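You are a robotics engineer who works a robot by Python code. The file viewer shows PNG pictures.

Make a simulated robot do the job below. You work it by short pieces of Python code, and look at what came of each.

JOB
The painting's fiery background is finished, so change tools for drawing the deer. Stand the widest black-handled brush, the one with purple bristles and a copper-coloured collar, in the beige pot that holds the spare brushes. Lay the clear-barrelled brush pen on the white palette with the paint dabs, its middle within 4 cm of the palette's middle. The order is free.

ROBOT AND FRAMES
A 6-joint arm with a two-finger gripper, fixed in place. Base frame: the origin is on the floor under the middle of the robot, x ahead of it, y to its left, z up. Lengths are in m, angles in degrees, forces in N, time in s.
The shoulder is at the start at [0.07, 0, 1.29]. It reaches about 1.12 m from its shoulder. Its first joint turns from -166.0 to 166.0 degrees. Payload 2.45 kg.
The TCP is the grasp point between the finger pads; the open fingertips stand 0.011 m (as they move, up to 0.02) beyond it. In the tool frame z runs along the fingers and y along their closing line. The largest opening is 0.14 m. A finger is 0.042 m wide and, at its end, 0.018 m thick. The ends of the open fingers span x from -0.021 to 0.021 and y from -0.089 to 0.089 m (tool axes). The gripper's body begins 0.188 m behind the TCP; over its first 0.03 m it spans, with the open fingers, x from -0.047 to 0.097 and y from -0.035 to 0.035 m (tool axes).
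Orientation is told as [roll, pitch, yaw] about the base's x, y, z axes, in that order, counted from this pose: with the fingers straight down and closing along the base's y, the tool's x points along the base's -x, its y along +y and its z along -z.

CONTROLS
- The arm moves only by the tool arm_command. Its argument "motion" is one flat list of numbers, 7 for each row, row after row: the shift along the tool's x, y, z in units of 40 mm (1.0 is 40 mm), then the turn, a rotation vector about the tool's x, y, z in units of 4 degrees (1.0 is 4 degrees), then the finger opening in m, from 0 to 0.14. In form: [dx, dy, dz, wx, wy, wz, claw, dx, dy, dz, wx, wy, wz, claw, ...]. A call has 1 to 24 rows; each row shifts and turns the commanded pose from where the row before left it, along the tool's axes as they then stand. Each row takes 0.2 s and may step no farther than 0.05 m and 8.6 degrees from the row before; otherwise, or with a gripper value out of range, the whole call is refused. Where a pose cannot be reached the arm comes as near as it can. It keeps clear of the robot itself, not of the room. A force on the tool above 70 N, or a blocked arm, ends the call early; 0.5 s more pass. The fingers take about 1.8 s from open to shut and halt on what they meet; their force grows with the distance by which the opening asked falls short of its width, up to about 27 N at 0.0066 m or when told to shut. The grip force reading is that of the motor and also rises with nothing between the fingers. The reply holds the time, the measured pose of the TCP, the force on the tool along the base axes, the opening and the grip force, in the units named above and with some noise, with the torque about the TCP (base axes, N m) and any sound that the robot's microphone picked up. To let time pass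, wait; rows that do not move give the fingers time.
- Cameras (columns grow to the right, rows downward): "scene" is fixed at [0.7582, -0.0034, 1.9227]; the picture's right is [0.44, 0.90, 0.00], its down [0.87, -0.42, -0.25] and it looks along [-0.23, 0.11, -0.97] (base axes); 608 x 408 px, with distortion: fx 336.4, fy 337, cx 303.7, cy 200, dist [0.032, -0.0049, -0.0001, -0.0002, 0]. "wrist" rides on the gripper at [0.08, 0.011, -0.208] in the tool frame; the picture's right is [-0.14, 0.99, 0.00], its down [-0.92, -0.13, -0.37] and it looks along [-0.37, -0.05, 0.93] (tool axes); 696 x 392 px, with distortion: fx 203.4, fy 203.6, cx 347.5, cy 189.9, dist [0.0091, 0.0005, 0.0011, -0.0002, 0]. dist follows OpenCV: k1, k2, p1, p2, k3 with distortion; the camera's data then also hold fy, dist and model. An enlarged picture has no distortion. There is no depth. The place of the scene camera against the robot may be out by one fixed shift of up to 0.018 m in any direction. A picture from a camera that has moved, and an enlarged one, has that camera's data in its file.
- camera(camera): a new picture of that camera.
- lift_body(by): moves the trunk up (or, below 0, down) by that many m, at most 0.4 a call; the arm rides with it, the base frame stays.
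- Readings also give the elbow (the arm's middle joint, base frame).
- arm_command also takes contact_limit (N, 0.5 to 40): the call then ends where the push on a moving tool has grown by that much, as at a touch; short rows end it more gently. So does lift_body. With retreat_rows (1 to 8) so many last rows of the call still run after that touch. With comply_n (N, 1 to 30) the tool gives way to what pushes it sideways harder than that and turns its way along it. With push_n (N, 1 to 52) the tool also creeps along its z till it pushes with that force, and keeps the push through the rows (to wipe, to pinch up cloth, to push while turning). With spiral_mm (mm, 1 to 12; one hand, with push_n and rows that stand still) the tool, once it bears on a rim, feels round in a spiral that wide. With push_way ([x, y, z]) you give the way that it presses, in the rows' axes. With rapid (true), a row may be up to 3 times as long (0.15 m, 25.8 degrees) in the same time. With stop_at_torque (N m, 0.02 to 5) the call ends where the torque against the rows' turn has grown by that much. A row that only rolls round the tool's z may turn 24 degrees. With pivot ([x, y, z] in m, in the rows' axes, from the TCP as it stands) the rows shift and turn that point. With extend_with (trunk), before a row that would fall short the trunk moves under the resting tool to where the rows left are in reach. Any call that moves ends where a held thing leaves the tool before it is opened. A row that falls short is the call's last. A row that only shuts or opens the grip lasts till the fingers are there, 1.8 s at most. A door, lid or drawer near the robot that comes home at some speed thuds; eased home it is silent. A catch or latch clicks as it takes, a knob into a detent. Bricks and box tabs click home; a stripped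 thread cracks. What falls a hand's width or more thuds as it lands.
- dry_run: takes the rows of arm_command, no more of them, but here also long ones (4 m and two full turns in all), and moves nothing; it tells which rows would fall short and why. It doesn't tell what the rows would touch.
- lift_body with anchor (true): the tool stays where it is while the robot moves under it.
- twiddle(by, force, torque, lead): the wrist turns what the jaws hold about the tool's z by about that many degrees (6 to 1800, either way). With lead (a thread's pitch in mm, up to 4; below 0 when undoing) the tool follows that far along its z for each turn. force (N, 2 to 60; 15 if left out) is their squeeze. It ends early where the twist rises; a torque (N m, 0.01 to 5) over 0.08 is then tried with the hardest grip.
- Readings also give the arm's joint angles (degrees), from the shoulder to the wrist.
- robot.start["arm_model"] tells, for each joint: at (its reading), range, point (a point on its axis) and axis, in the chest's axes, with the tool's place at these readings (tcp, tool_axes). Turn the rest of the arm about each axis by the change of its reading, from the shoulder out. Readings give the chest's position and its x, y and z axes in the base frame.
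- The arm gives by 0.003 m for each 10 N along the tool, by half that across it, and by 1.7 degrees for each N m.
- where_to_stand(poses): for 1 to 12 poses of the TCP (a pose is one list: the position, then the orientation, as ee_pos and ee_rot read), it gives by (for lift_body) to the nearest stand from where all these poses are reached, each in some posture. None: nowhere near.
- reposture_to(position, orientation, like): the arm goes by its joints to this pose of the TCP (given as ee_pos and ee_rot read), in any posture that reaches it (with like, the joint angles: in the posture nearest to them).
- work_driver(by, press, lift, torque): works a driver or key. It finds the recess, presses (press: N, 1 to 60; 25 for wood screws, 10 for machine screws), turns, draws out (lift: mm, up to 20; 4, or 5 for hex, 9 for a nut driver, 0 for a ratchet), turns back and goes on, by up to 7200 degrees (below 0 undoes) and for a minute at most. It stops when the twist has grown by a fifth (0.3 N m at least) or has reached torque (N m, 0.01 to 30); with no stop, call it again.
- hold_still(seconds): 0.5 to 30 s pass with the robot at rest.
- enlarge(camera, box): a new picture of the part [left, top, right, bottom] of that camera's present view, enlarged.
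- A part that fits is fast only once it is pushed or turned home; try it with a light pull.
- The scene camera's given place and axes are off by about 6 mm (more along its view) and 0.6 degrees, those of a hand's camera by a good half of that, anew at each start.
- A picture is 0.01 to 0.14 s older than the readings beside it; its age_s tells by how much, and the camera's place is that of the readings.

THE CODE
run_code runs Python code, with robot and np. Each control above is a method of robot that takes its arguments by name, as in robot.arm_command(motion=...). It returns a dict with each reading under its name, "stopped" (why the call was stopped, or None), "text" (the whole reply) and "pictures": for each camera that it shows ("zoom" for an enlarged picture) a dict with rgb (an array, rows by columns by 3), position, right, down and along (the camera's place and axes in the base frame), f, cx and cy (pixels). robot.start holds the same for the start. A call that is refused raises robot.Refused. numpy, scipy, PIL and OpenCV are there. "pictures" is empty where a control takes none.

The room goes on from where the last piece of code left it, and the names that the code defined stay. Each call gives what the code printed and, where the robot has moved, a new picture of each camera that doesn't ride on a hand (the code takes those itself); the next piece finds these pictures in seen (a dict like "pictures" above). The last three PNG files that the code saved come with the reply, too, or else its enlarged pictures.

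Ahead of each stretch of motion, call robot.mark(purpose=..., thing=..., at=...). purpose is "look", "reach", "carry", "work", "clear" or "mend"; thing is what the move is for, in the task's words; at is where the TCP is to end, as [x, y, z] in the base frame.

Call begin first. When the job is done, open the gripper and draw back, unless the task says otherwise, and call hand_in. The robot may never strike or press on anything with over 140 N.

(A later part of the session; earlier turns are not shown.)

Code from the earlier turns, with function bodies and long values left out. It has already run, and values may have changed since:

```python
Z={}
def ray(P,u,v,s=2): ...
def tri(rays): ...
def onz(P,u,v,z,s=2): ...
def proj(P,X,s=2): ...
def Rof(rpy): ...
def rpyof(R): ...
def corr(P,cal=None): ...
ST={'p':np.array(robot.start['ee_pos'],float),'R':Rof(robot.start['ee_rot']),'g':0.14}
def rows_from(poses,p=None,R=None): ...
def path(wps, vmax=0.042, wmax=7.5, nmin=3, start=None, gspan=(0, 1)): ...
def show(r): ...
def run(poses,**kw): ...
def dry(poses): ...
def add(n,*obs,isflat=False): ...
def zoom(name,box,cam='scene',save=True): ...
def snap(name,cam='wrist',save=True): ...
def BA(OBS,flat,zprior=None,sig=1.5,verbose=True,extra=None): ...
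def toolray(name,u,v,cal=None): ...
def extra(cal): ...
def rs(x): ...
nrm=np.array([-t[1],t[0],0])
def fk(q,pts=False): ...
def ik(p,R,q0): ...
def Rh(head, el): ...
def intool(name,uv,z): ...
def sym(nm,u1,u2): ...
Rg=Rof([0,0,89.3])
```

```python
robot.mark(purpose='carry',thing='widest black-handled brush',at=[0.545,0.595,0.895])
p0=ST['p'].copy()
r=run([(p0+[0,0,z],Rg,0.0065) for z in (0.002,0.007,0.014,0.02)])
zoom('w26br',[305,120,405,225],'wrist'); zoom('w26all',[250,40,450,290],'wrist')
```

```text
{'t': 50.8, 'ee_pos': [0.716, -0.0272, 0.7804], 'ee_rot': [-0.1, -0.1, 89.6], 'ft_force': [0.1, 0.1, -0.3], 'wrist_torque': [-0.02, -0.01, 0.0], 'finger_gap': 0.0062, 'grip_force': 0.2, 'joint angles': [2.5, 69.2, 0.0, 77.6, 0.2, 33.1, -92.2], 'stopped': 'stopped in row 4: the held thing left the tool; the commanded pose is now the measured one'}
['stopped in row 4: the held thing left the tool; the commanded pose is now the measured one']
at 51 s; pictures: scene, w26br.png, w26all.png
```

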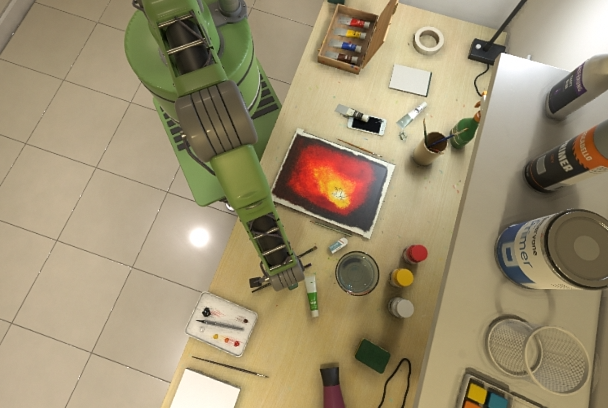

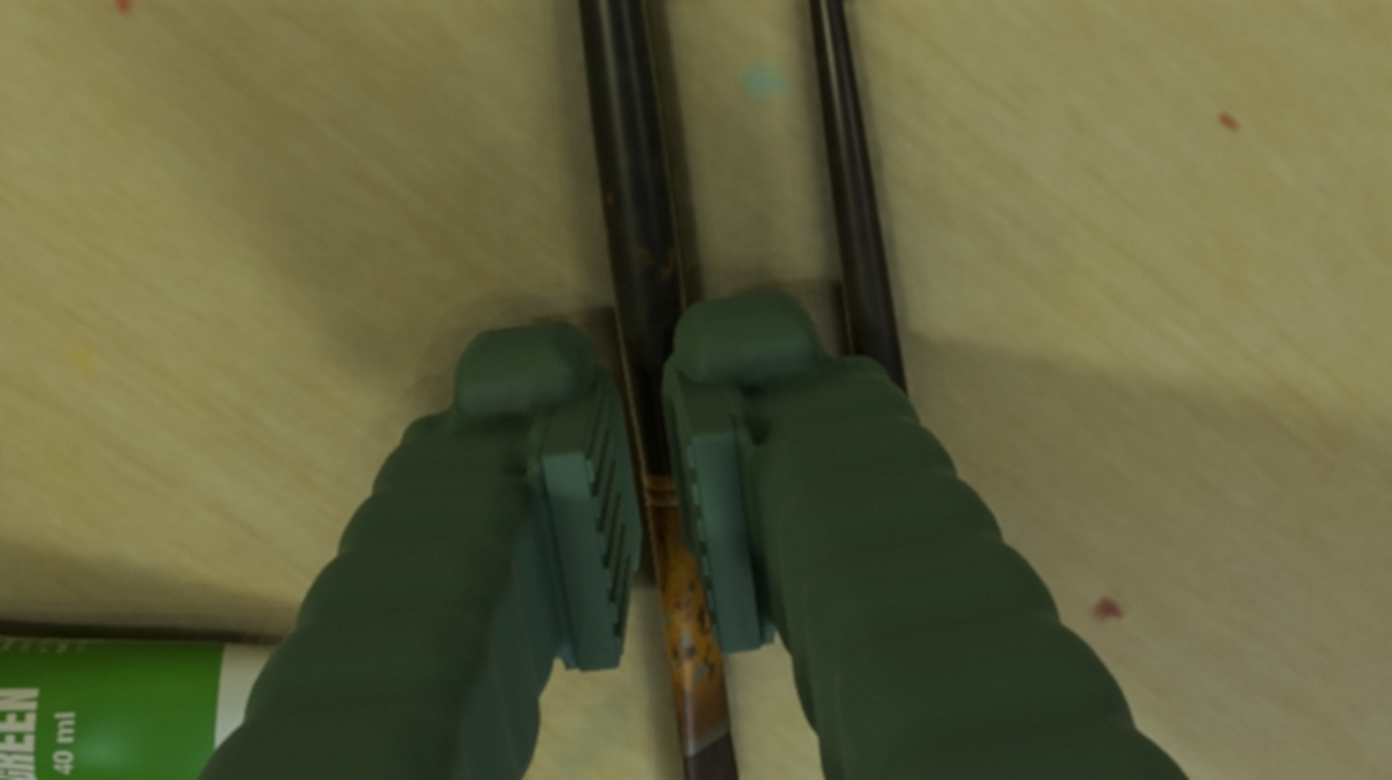

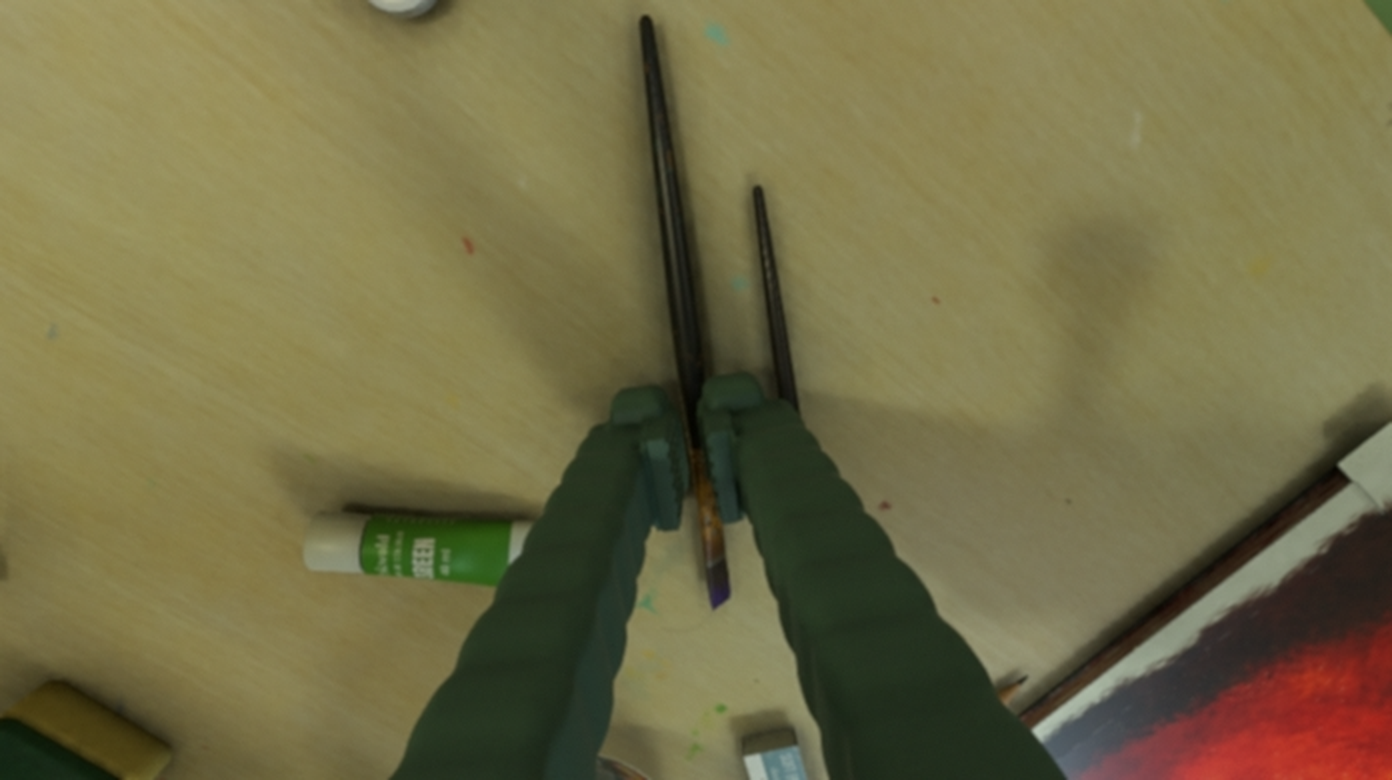

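```python
zoom('w26head',[325,215,390,275],'wrist'); zoom('s26head',[285,240,335,275])
print(Z['w26head']['f'],Z['s26head']['f'])
```

```text
1326.5 3951.0
at 51 s; pictures: w26head.png, s26head.png
```

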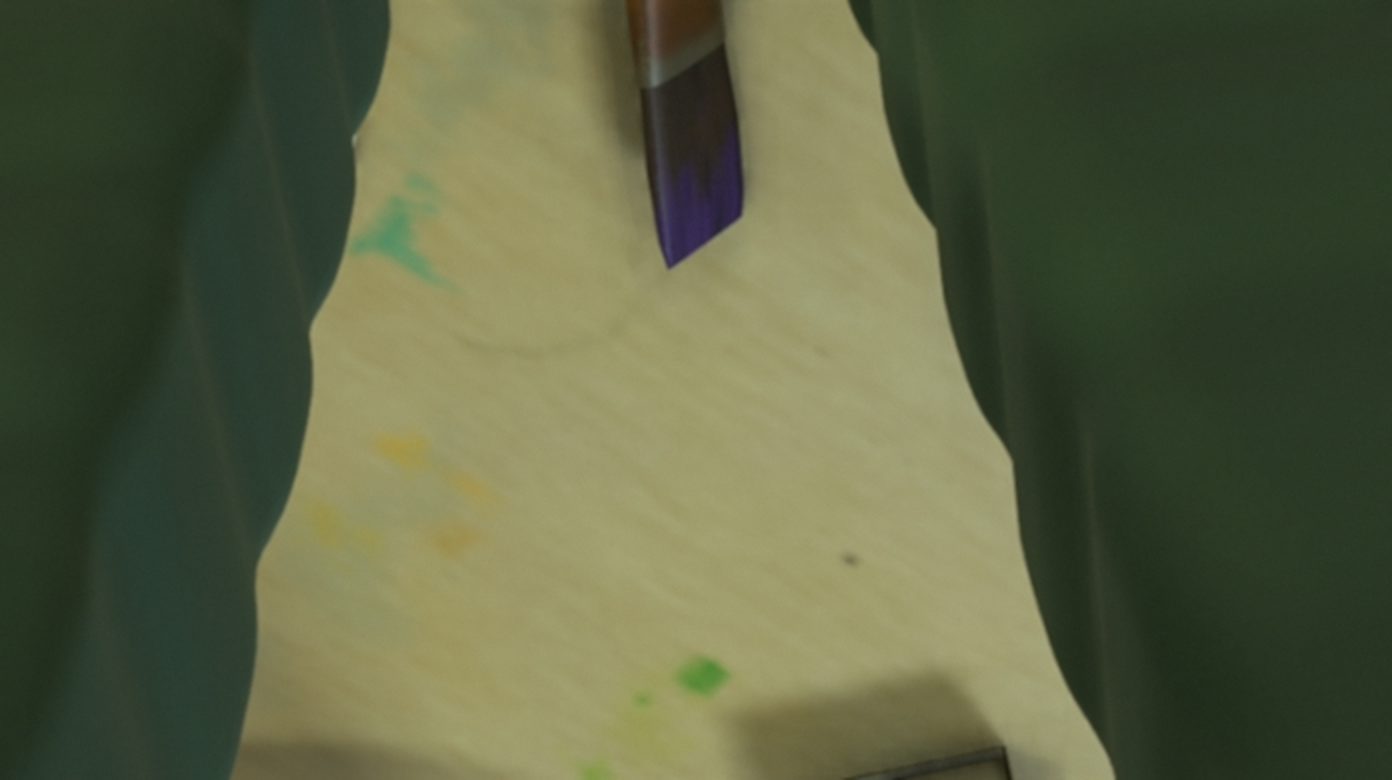

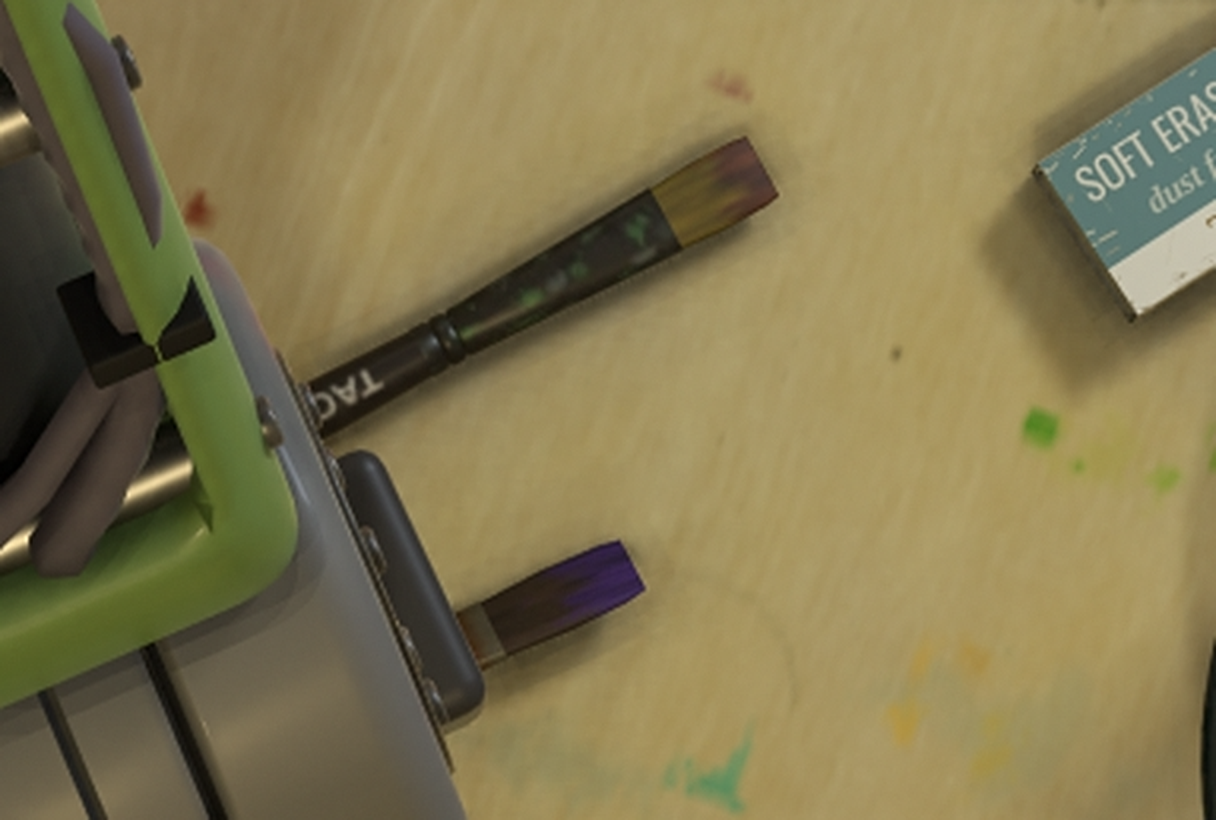

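```python
P=corr(Z['pal'])
def plane(Pc,u1,u2):
    o,d1=ray(Pc,*u1); _,d2=ray(Pc,*u2); n=np.cross(d1,d2); return o,n/np.linalg.norm(n)
def hit(Pc,u,pl):
    o,d=ray(Pc,*u); return o+d*((pl[0]-o)@pl[1])/(d@pl[1])
pl=plane(P,(450,91),(880,272))   # centre of the rim's top, long side facing the brushes
for u in [(450,383),(600,389),(900,403)]: print('rim',hit(corr(Z['w1pal']),u,pl))
for u in [(500,225),(650,330),(760,412)]: print('rim wbr',hit(corr(Z['wbr']),u,pl))
for u in [(990,100),(960,260),(935,400)]: print('rim w5',hit(corr(Z['w5pal']),u,pl))
print('rim line',onz(P,450,91,0.76),onz(P,880,272,0.76))
E=[onz(corr(Z['w5pal']),*u,0.75) for u in [(1010,59),(1200,58),(1380,56),(100,66)]]+[onz(corr(Z['w7']),*u,0.75) for u in [(640,70),(800,150),(1000,255)]]+[onz(corr(Z['w1pal']),*u,0.75) for u in [(391,20),(395,320)]]+[onz(P,*u,0.75) for u in [(455,5),(433,62),(243,530)]]
for e in E: print(e,round(e@nrm,4))
Wc=corr(Z['w26all'])
print('purple',onz(Wc,646,16,0.756),onz(Wc,688,330,0.7553),onz(Wc,722,602,0.755))
S=corr(Z['s22br']); print('tube',onz(S,833,572,0.751),onz(S,868,762,0.757),onz(S,975,750,0.757))
```

```text
rim [ 0.6592 -0.2819  0.7611]
rim [ 0.6915 -0.2525  0.7609]
rim [ 0.7567 -0.1932  0.7612]
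rim wbr [ 0.6654 -0.2794  0.7397]
rim wbr [ 0.7228 -0.2273  0.7392]
rim wbr [ 0.766  -0.1874  0.7438]
rim w5 [ 0.6542 -0.2859  0.7648]
rim w5 [ 0.685  -0.2581  0.7633]
rim w5 [ 0.7161 -0.2298  0.7626]
rim line [ 0.6554 -0.2855  0.76  ] [ 0.7651 -0.1857  0.76  ]
[ 0.6406 -0.2864  0.75  ] 0.2494
[ 0.6046 -0.2502  0.75  ] 0.2496
[ 0.5704 -0.2163  0.75  ] 0.2495
[ 0.8139 -0.4596  0.75  ] 0.2491
[ 0.6374 -0.2848  0.75  ] 0.2483
[ 0.5734 -0.2228  0.75  ] 0.247
[ 0.4809 -0.1293  0.75  ] 0.2479
[ 0.5583 -0.2035  0.75  ] 0.25
[ 0.6397 -0.2861  0.75  ] 0.249
[ 0.6304 -0.2764  0.75  ] 0.2493
[ 0.6437 -0.2893  0.75  ] 0.2495
[ 0.7478 -0.3948  0.75  ] 0.2484
purple [ 0.7106 -0.1638  0.756 ] [ 0.7125 -0.0675  0.7553] [0.7158 0.0507 0.755 ]
tube [0.7432 0.014  0.751 ] [ 0.7942 -0.0002  0.757 ] [0.8045 0.0282 0.757 ]
at 51 s; pictures: none, as the robot has not moved
```

```python
Rg=Rof([0,0,88.8])
robot.mark(purpose='mend',thing='widest black-handled brush (take it between the fingertips again after the slip)',at=[0.7157,-0.031,0.770])
p0=ST['p'].copy()
r=run([(p0,ST['R'],0.0155)])
r=run([(np.array([0.7157,-0.031,z]),Rg,0.0155) for z in (0.777,0.774,0.7715,0.770,0.769)],contact_limit=3)
zoom('w27br',[305,120,405,225],'wrist')
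```

```text
{'t': 51.6, 'ee_pos': [0.716, -0.0272, 0.7801], 'ee_rot': [-0.1, -0.1, 89.6], 'ft_force': [0.0, 0.2, -0.5], 'wrist_torque': [0.0, -0.01, 0.0], 'finger_gap': 0.0149, 'grip_force': 0.0, 'joint angles': [2.5, 69.3, 0.0, 77.6, 0.2, 33.0, -92.2], 'stopped': None}
['mean force: [-0.09, 0.14, -0.05]']
{'t': 52.8, 'ee_pos': [0.7167, -0.0319, 0.7707], 'ee_rot': [-0.1, -0.2, 88.7], 'ft_force': [-0.2, 0.7, -0.1], 'wrist_torque': [0.02, 0.04, 0.01], 'finger_gap': 0.0149, 'grip_force': 0.0, 'joint angles': [2.8, 70.4, 0.0, 76.9, 0.2, 32.6, -91.6], 'stopped': None}
at 53 s; pictures: scene, w27br.png
```

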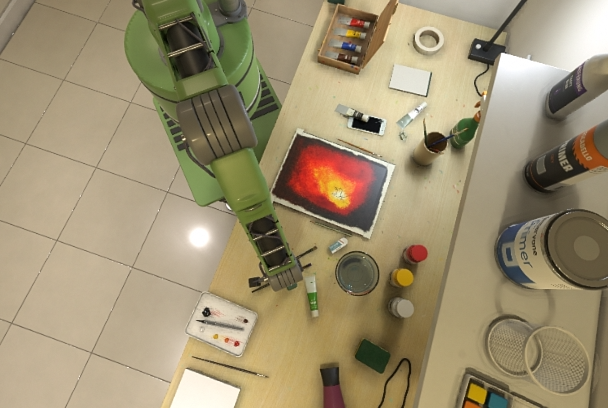

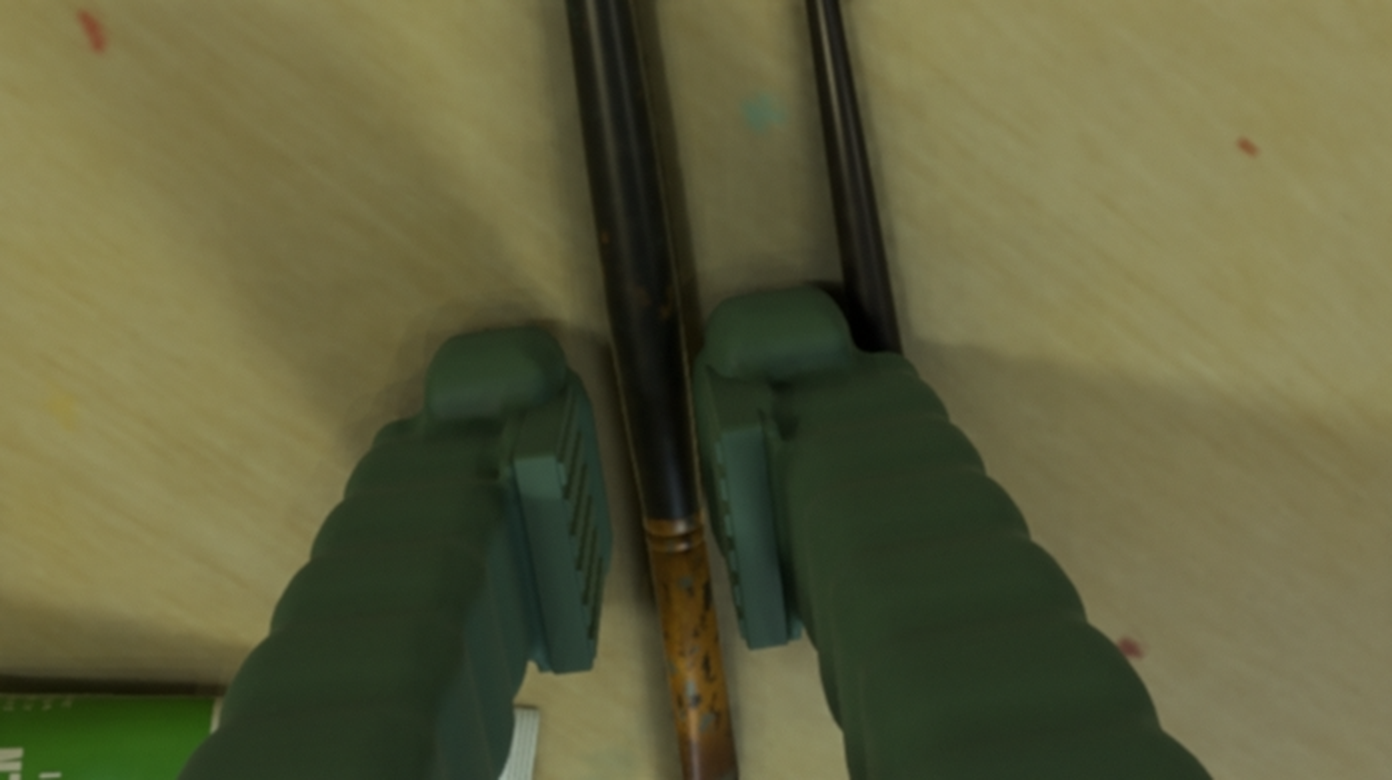

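```python
p0=ST['p'].copy()
p1=p0+[-0.0025,0,-0.0015]
r=run([(p0,Rg,0.012),(p0+[-0.002,0,-0.001],Rg,0.012),(p1,Rg,0.012),(p1,Rg,0.012),(p1,Rg,0.0062)])
zoom('w28br',[305,120,405,225],'wrist'); zoom('w28all',[250,40,450,290],'wrist')
```

```text
{'t': 55.3, 'ee_pos': [0.7149, -0.0316, 0.7714], 'ee_rot': [-0.3, 0.1, 88.8], 'ft_force': [-0.1, -0.3, 6.9], 'wrist_torque': [-0.08, -0.03, 0.03], 'finger_gap': 0.0079, 'grip_force': 15.8, 'joint angles': [2.7, 70.2, 0.0, 77.4, -0.2, 32.1, -91.3], 'stopped': None}
['mean force: [0.33, 0.39, 5.94]']
at 55 s; pictures: scene, w28br.png, w28all.png
```

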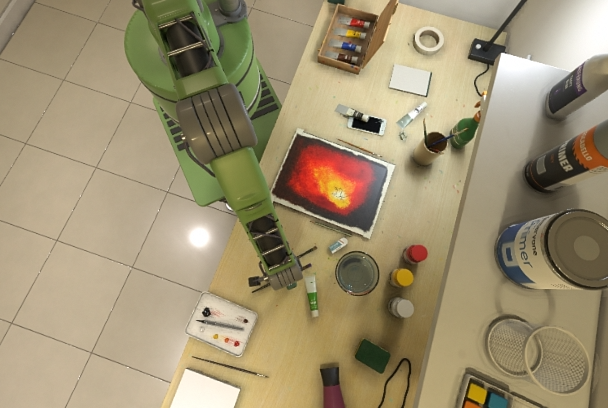

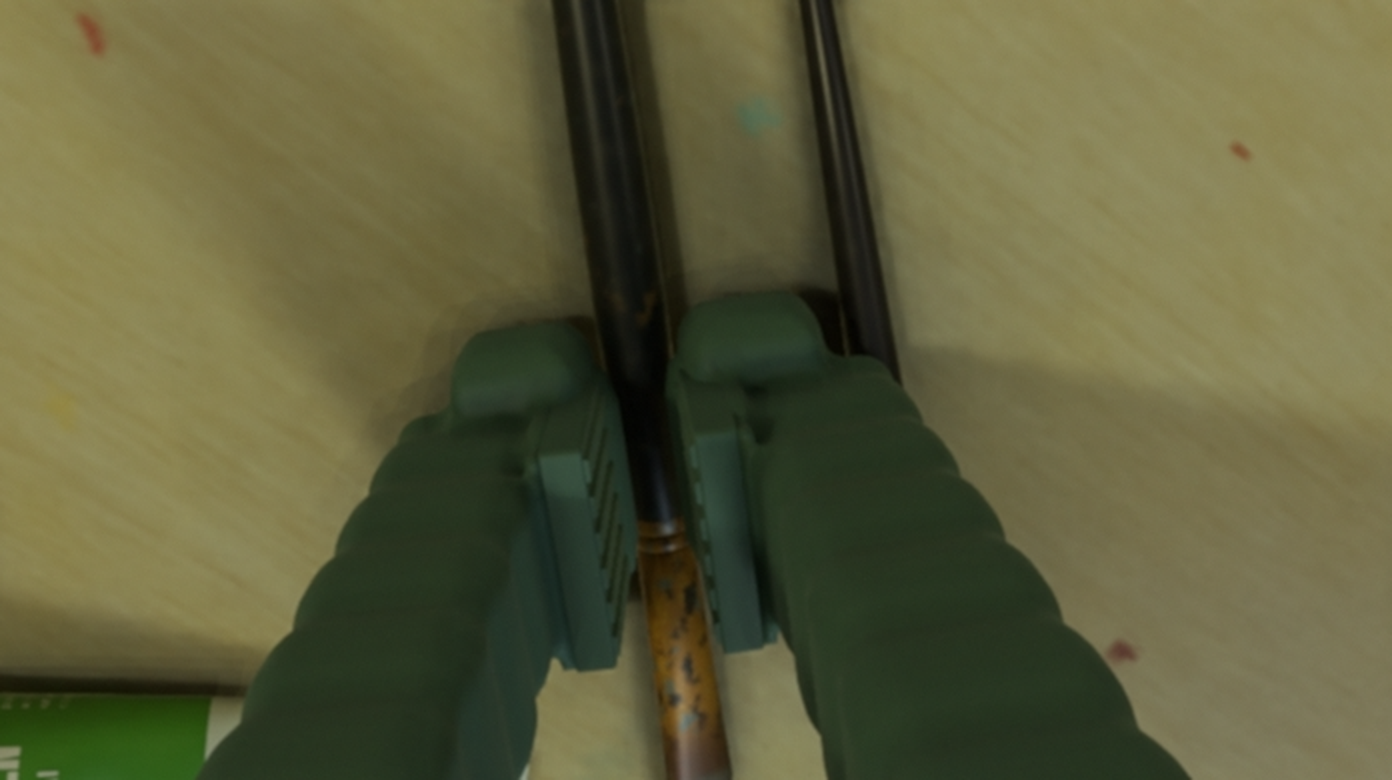

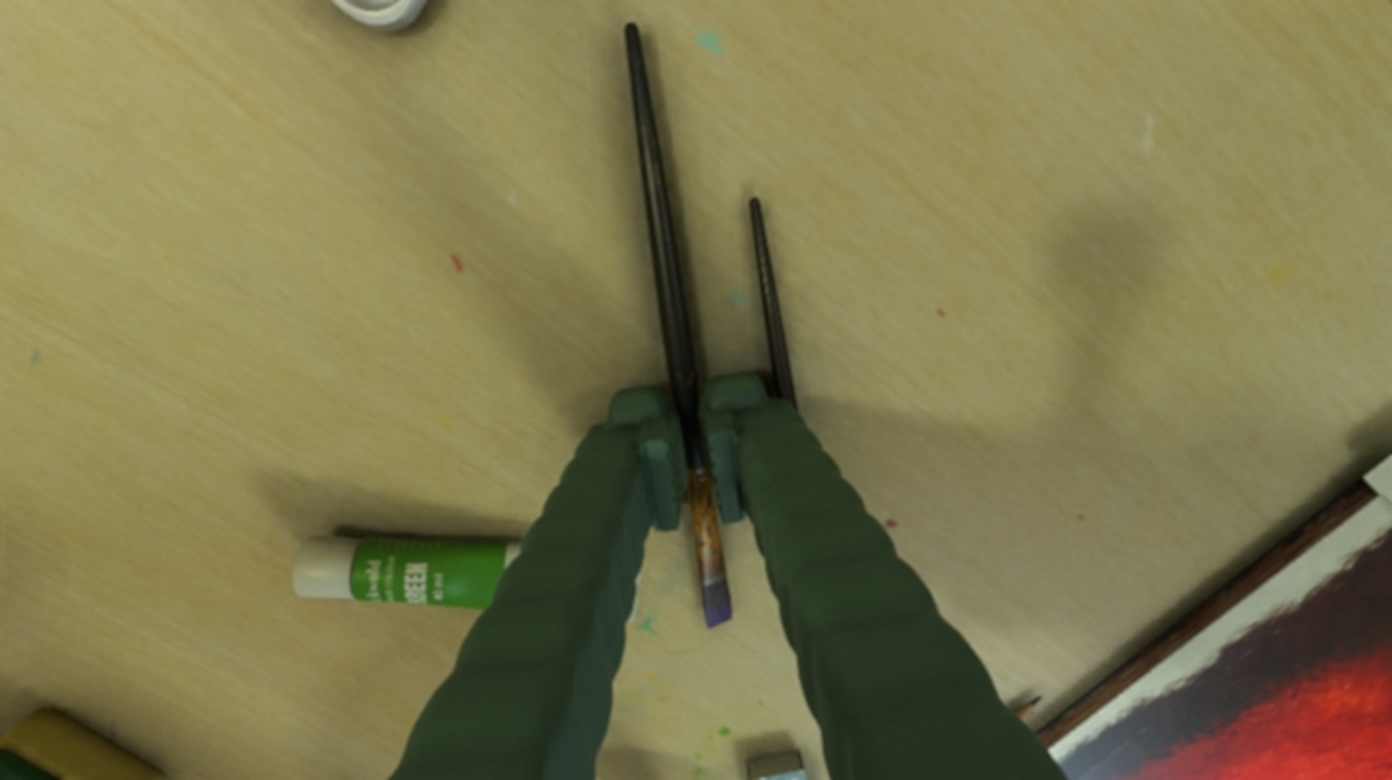

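```python
zc=ST['p'][2]
robot.mark(purpose='work',thing='widest black-handled brush (slide it till its handle overhangs the desk edge)',at=[0.62,-0.214,0.771])
G=0.0062
pp=path([([0.7185,-0.048,zc],Rof([0,0,88.3]),G),([0.721,-0.068,zc],Rof([0,0,87]),G)],vmax=0.012)
print(len(pp))
r=run(pp,push_n=7)
zoom('w29all',[250,40,450,290],'wrist')
```

```text
5
{'t': 56.7, 'ee_pos': [0.7229, -0.0678, 0.7734], 'ee_rot': [-0.4, -0.2, 87.0], 'ft_force': [0.0, 3.7, 7.7], 'wrist_torque': [0.01, 0.03, -0.02], 'finger_gap': 0.007, 'grip_force': 13.0, 'joint angles': [6.0, 70.9, 0.0, 75.1, 0.5, 33.6, -93.3], 'stopped': None}
at 57 s; pictures: scene, w29all.png
```

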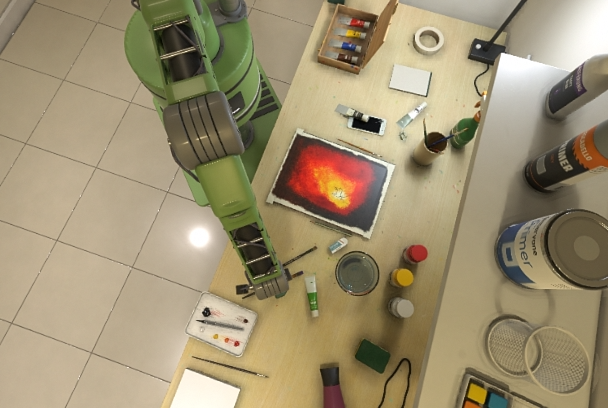

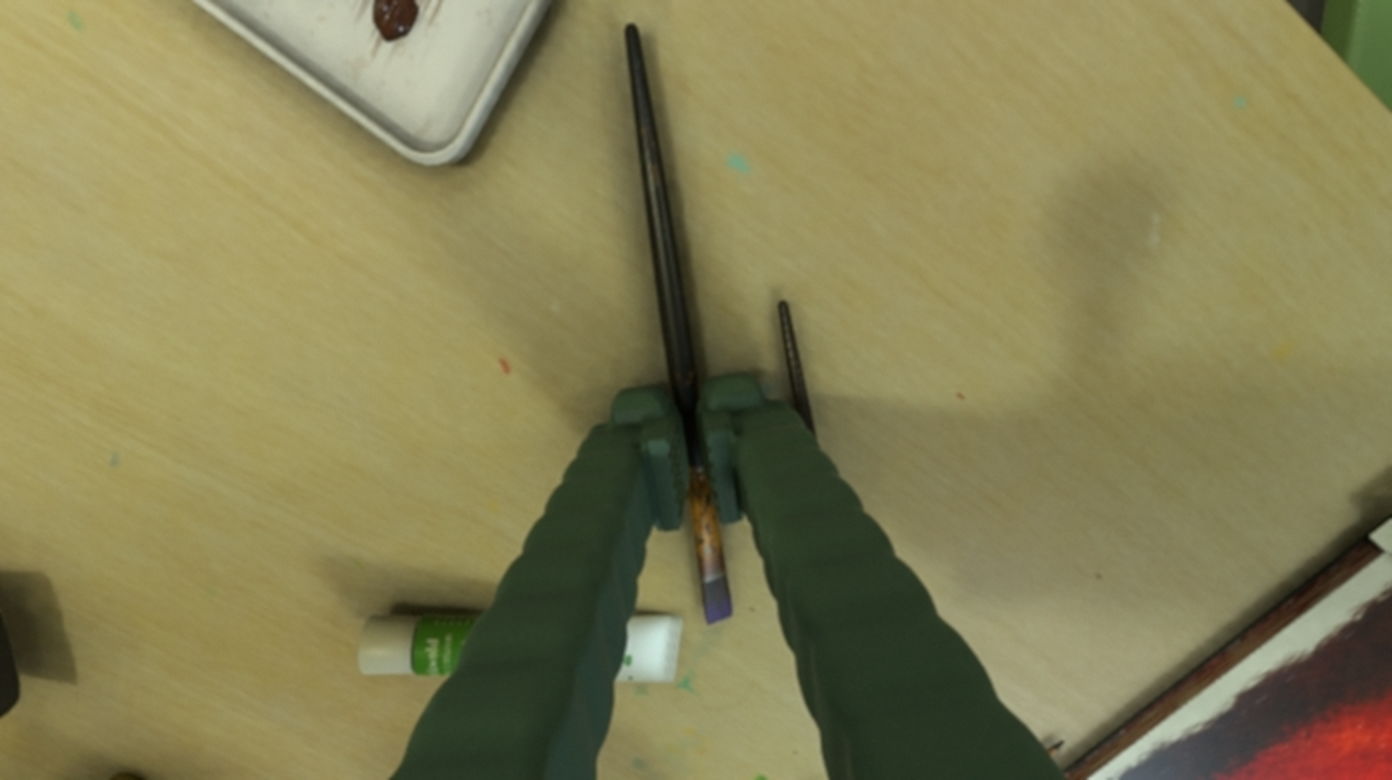

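```python
pp=path([([0.725,-0.094,zc],Rof([0,0,76]),G),([0.719,-0.130,zc],Rof([0,0,60]),G),([0.687,-0.168,zc],Rof([0,0,48]),G),([0.655,-0.190,zc],Rof([0,0,45]),G)],vmax=0.013,wmax=4.5)
print(len(pp))
for p,R,g in pp:
    f=-R[:,0]; e=p-0.132*f; print(np.round(p[:2],3),np.round(e[:2],3),round((e[:2]-[0.6554,-0.2855])@[-0.673,0.74],3))
r=run(pp,push_n=8)
zoom('w30all',[250,20,450,290],'wrist')
```

```text
15
[ 0.722 -0.072] [ 0.711 -0.204] 0.023
[ 0.724 -0.081] [ 0.705 -0.211] 0.022
[ 0.725 -0.091] [ 0.696 -0.22 ] 0.021
[ 0.725 -0.101] [ 0.686 -0.227] 0.023
[ 0.723 -0.111] [ 0.675 -0.234] 0.025
[ 0.721 -0.12 ] [ 0.664 -0.239] 0.028
[ 0.719 -0.13 ] [ 0.653 -0.244] 0.032
[ 0.714 -0.14 ] [ 0.642 -0.251] 0.035
[ 0.706 -0.15 ] [ 0.628 -0.257] 0.04
[ 0.696 -0.16 ] [ 0.613 -0.262] 0.046
[ 0.686 -0.169] [ 0.598 -0.267] 0.053
[ 0.677 -0.176] [ 0.586 -0.273] 0.056
[ 0.666 -0.184] [ 0.574 -0.278] 0.06
[ 0.659 -0.188] [ 0.566 -0.282] 0.063
[ 0.655 -0.19 ] [ 0.562 -0.283] 0.065
{'t': 59.2, 'ee_pos': [0.7105, -0.1485, 0.7755], 'ee_rot': [-0.3, 0.2, 54.4], 'ft_force': [0.2, 0.6, -0.7], 'wrist_torque': [0.03, 0.01, -0.04], 'finger_gap': 0.0109, 'grip_force': 0.1, 'joint angles': [13.0, 70.7, 0.0, 74.9, -0.4, 34.3, -67.1], 'stopped': 'stopped in row 11: the held thing left the tool; the commanded pose is now the measured one'}
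['stopped in row 11: the held thing left the tool; the commanded pose is now the measured one']
at 59 s; pictures: scene, w30all.png
```

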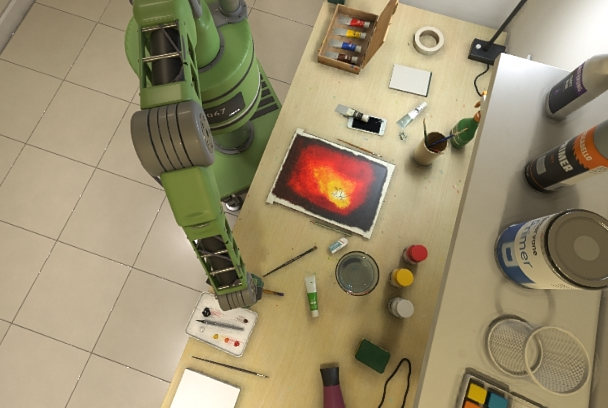

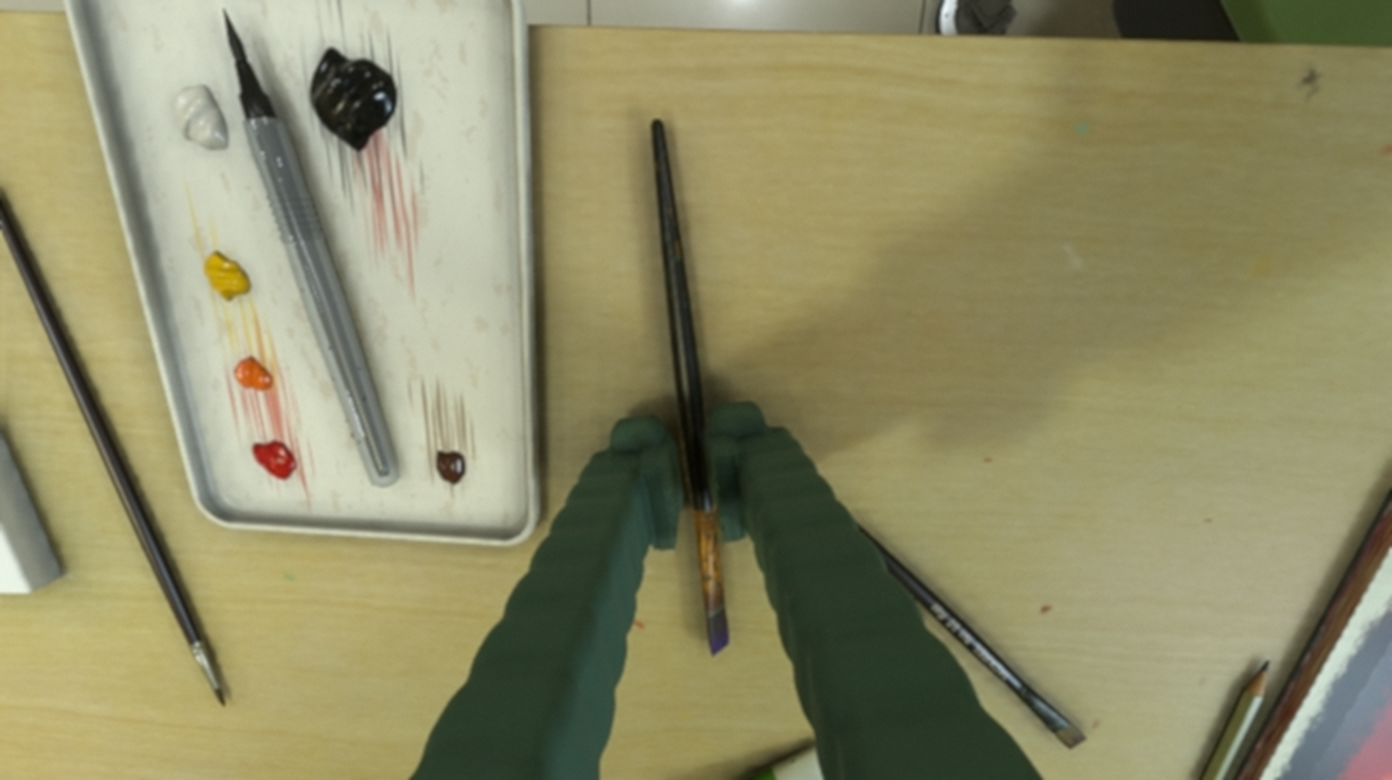

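```python
for n,u,z in [('end',(657,120),0.756),('p',(676,270),0.756),('p',(690,400),0.7555),('fer',(705,511),0.7575),('tip',(720,650),0.754)]:
    print(n,*intool('w30all',u,z))
zoom('w30br',[305,120,405,225],'wrist')
```

```text
end [ 0.633  -0.2437  0.756 ] [0.1225 0.0077 0.0199]
p [ 0.6609 -0.2061  0.756 ] [0.0757 0.0069 0.0197]
p [ 0.6903 -0.1682  0.7555] [0.0277 0.0051 0.0201]
fer [ 0.7181 -0.1302  0.7575] [-0.0194  0.0046  0.0179]
tip [ 0.7631 -0.0719  0.754 ] [-0.093   0.0019  0.0212]
at 59 s; pictures: w30br.png
```

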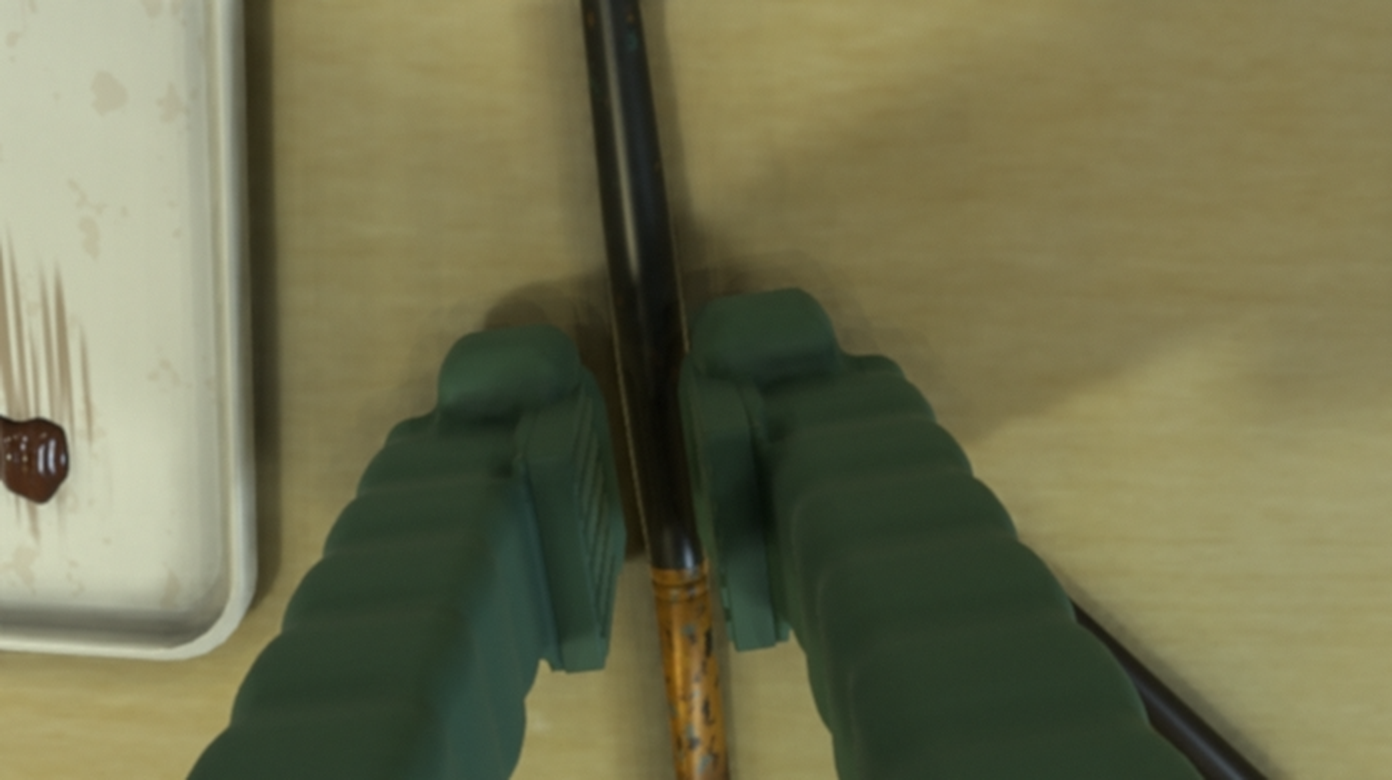

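```python
R53=Rof([0,0,53]); lf=R53[:,1]
c=ST['p']+0.0048*lf
robot.mark(purpose='mend',thing='widest black-handled brush (take it between the fingertips again)',at=[float(c[0]),float(c[1]),0.770])
r=run([(np.array([c[0],c[1],z]),R53,0.015) for z in (0.776,0.776,0.773,0.771,0.7695,0.768,0.767)],contact_limit=2.5)
ST['g']=0.015
if r['stopped']: ST['p']=np.array([c[0],c[1],r['ee_pos'][2]]); ST['R']=R53
r=run([(ST['p'],ST['R'],0.008)])
zoom('w31br',[305,120,405,225],'wrist')
```

```text
{'t': 61.2, 'ee_pos': [0.7067, -0.1465, 0.7693], 'ee_rot': [-0.3, -0.1, 52.9], 'ft_force': [-0.2, -0.6, 0.6], 'wrist_torque': [-0.02, 0.02, -0.01], 'finger_gap': 0.015, 'grip_force': 0.0, 'joint angles': [12.9, 70.9, 0.0, 75.5, 0.0, 33.3, -65.7], 'stopped': "stopped in row 7: the force on the tool changed by as much as was asked; the commanded pose now lies on the row's line, as far along as the tool got"}
["stopped in row 7: the force on the tool changed by as much as was asked; the commanded pose now lies on the row's line, as far along as the tool got"]
{'t': 62.6, 'ee_pos': [0.707, -0.1469, 0.7723], 'ee_rot': [-0.4, -0.5, 52.9], 'ft_force': [0.1, 0.8, 6.0], 'wrist_torque': [0.0, 0.03, 0.02], 'finger_gap': 0.009, 'grip_force': 1.8, 'joint angles': [13.1, 70.7, 0.0, 75.8, 0.7, 33.0, -66.5], 'stopped': None}
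['mean force: [0.32, -0.06, 2.22]']
at 63 s; pictures: scene, w31br.png
```

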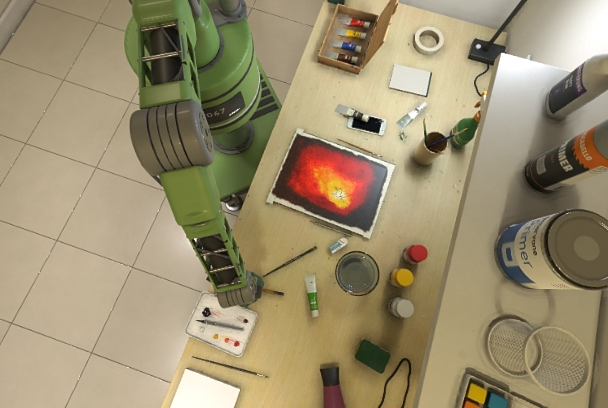

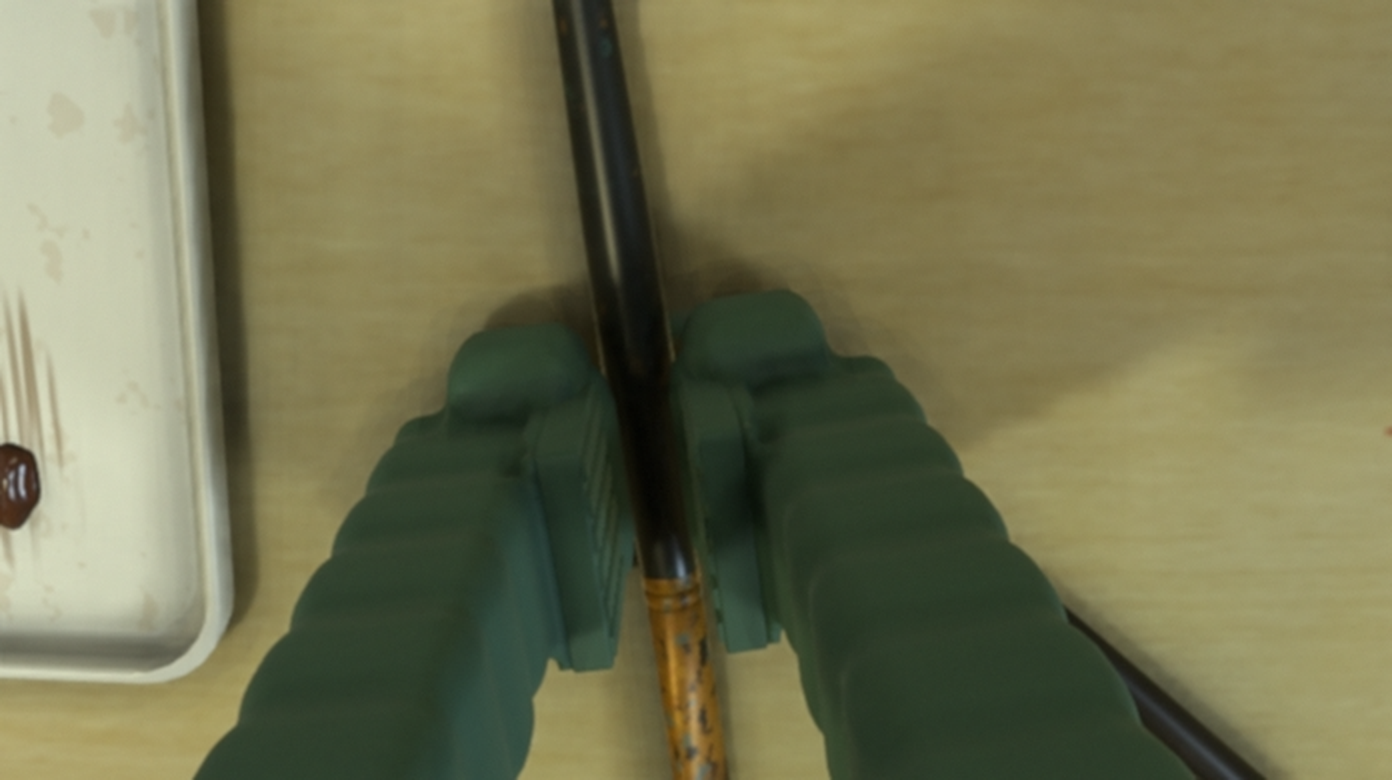

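```python
p=ST['p'].copy(); pp=[]
steps=np.array([0.3,0.7,1,1,1,1,1,1,1,0.7,0.35]); steps=steps/steps.sum()*0.108
dist=0
for ds in steps:
    h1=53-10*min(1,(dist+ds/2)/0.05); dist+=ds; h2=53-10*min(1,dist/0.05)
    p=p-ds*np.array([np.cos(np.radians(h1)),np.sin(np.radians(h1)),0]); pp.append((p.copy(),Rof([0,0,h2]),0.008))
print(pp[-1][0],pp[-1][0]@nrm)
robot.mark(purpose='work',thing='widest black-handled brush (slide it till its handle overhangs the desk edge)',at=[float(x) for x in pp[-1][0]])
r=run(pp)
zoom('w32all',[250,20,450,290],'wrist')
```

```text
[ 0.6308 -0.2223  0.7693] 0.28793260652693775
{'t': 63.9, 'ee_pos': [0.6886, -0.1656, 0.7712], 'ee_rot': [0.1, -0.6, 47.3], 'ft_force': [0.6, -0.2, 2.5], 'wrist_torque': [0.02, -0.03, 0.05], 'finger_gap': 0.0101, 'grip_force': 3.3, 'joint angles': [15.3, 69.8, 0.0, 78.6, 1.0, 31.5, -63.5], 'stopped': 'stopped in row 5: the held thing left the tool; the commanded pose is now the measured one'}
['stopped in row 5: the held thing left the tool; the commanded pose is now the measured one']
at 64 s; pictures: scene, w32all.png
```

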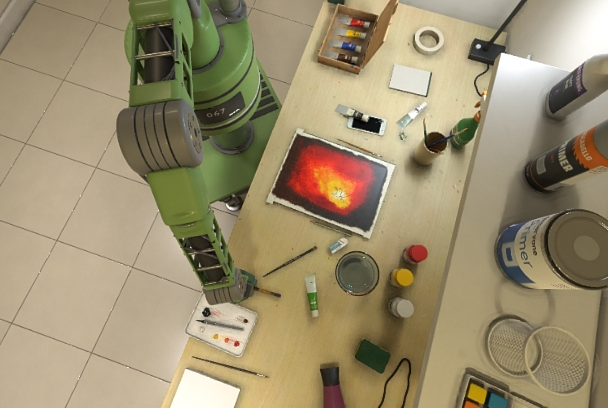

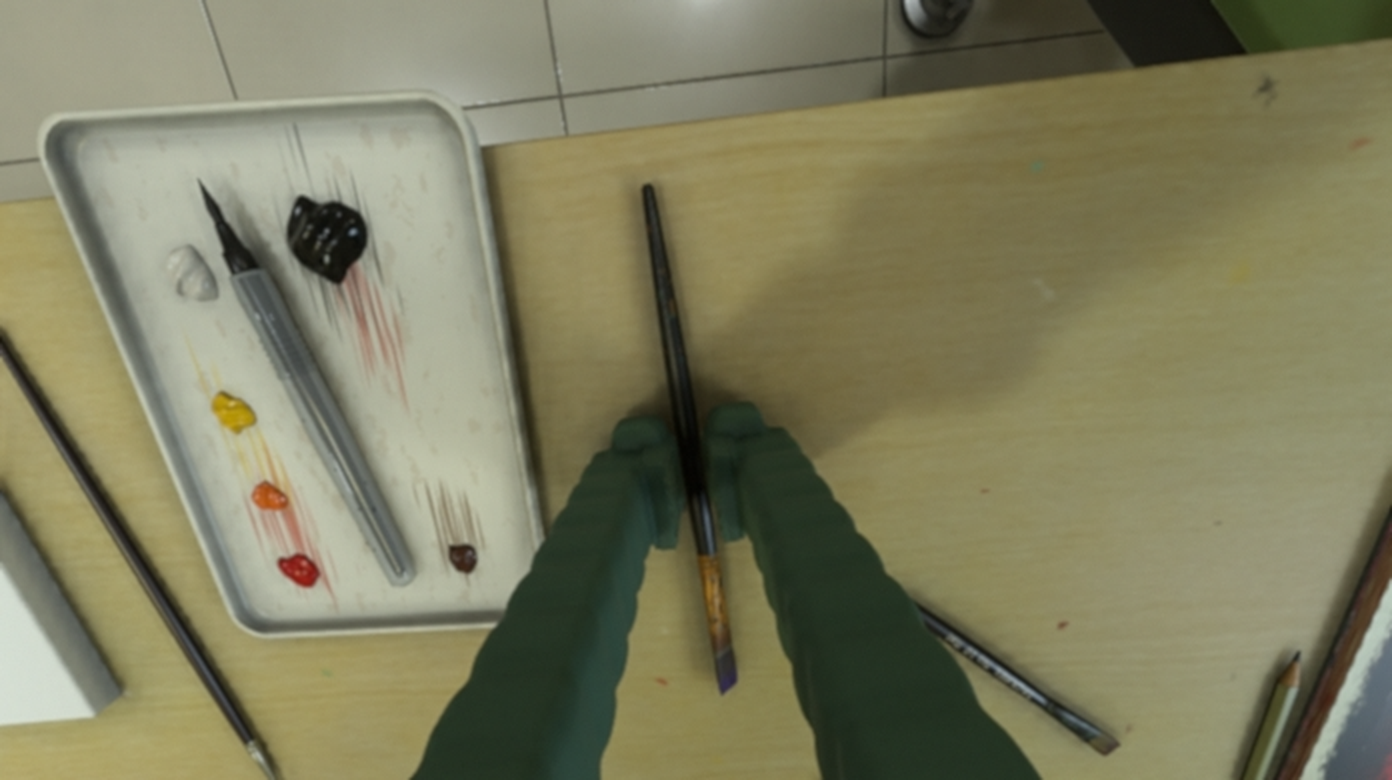

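```python
for n,u,z in [('end',(648,184),0.756),('p',(678,350),0.756),('fer',(708,555),0.7575),('tip',(729,688),0.754)]:
    print(n,*intool('w32all',u,z))
ST['g']=0.008
p0=ST['p'].copy(); Rk=Rof([0,0,47.3]); fw=-Rk[:,0]
pp=[(p0-fw*0.05*f,Rk,0.008) for f in (0.05,0.17,0.35,0.55,0.75,0.92,1.0)]
r=run(pp)
zoom('w33all',[250,20,450,290],'wrist')
```

```text
end [ 0.6189 -0.2413  0.756 ] [ 0.1031 -0.0001  0.0141]
p [ 0.6553 -0.1993  0.756 ] [0.0475 0.0015 0.0147]
fer [ 0.7141 -0.136   0.7575] [-0.0389  0.0013  0.0141]
tip [ 0.7649 -0.0805  0.754 ] [-0.1141  0.0016  0.0184]
{'t': 65.5, 'ee_pos': [0.6754, -0.1851, 0.7748], 'ee_rot': [-0.4, -0.6, 47.4], 'ft_force': [-1.0, -0.1, 0.0], 'wrist_torque': [0.02, -0.01, 0.01], 'finger_gap': 0.008, 'grip_force': 0.0, 'joint angles': [17.2, 68.3, 0.0, 81.6, 0.7, 29.4, -65.2], 'stopped': 'stopped in row 6: the held thing left the tool; the commanded pose is now the measured one'}
['stopped in row 6: the held thing left the tool; the commanded pose is now the measured one']
at 65 s; pictures: scene, w33all.png
```

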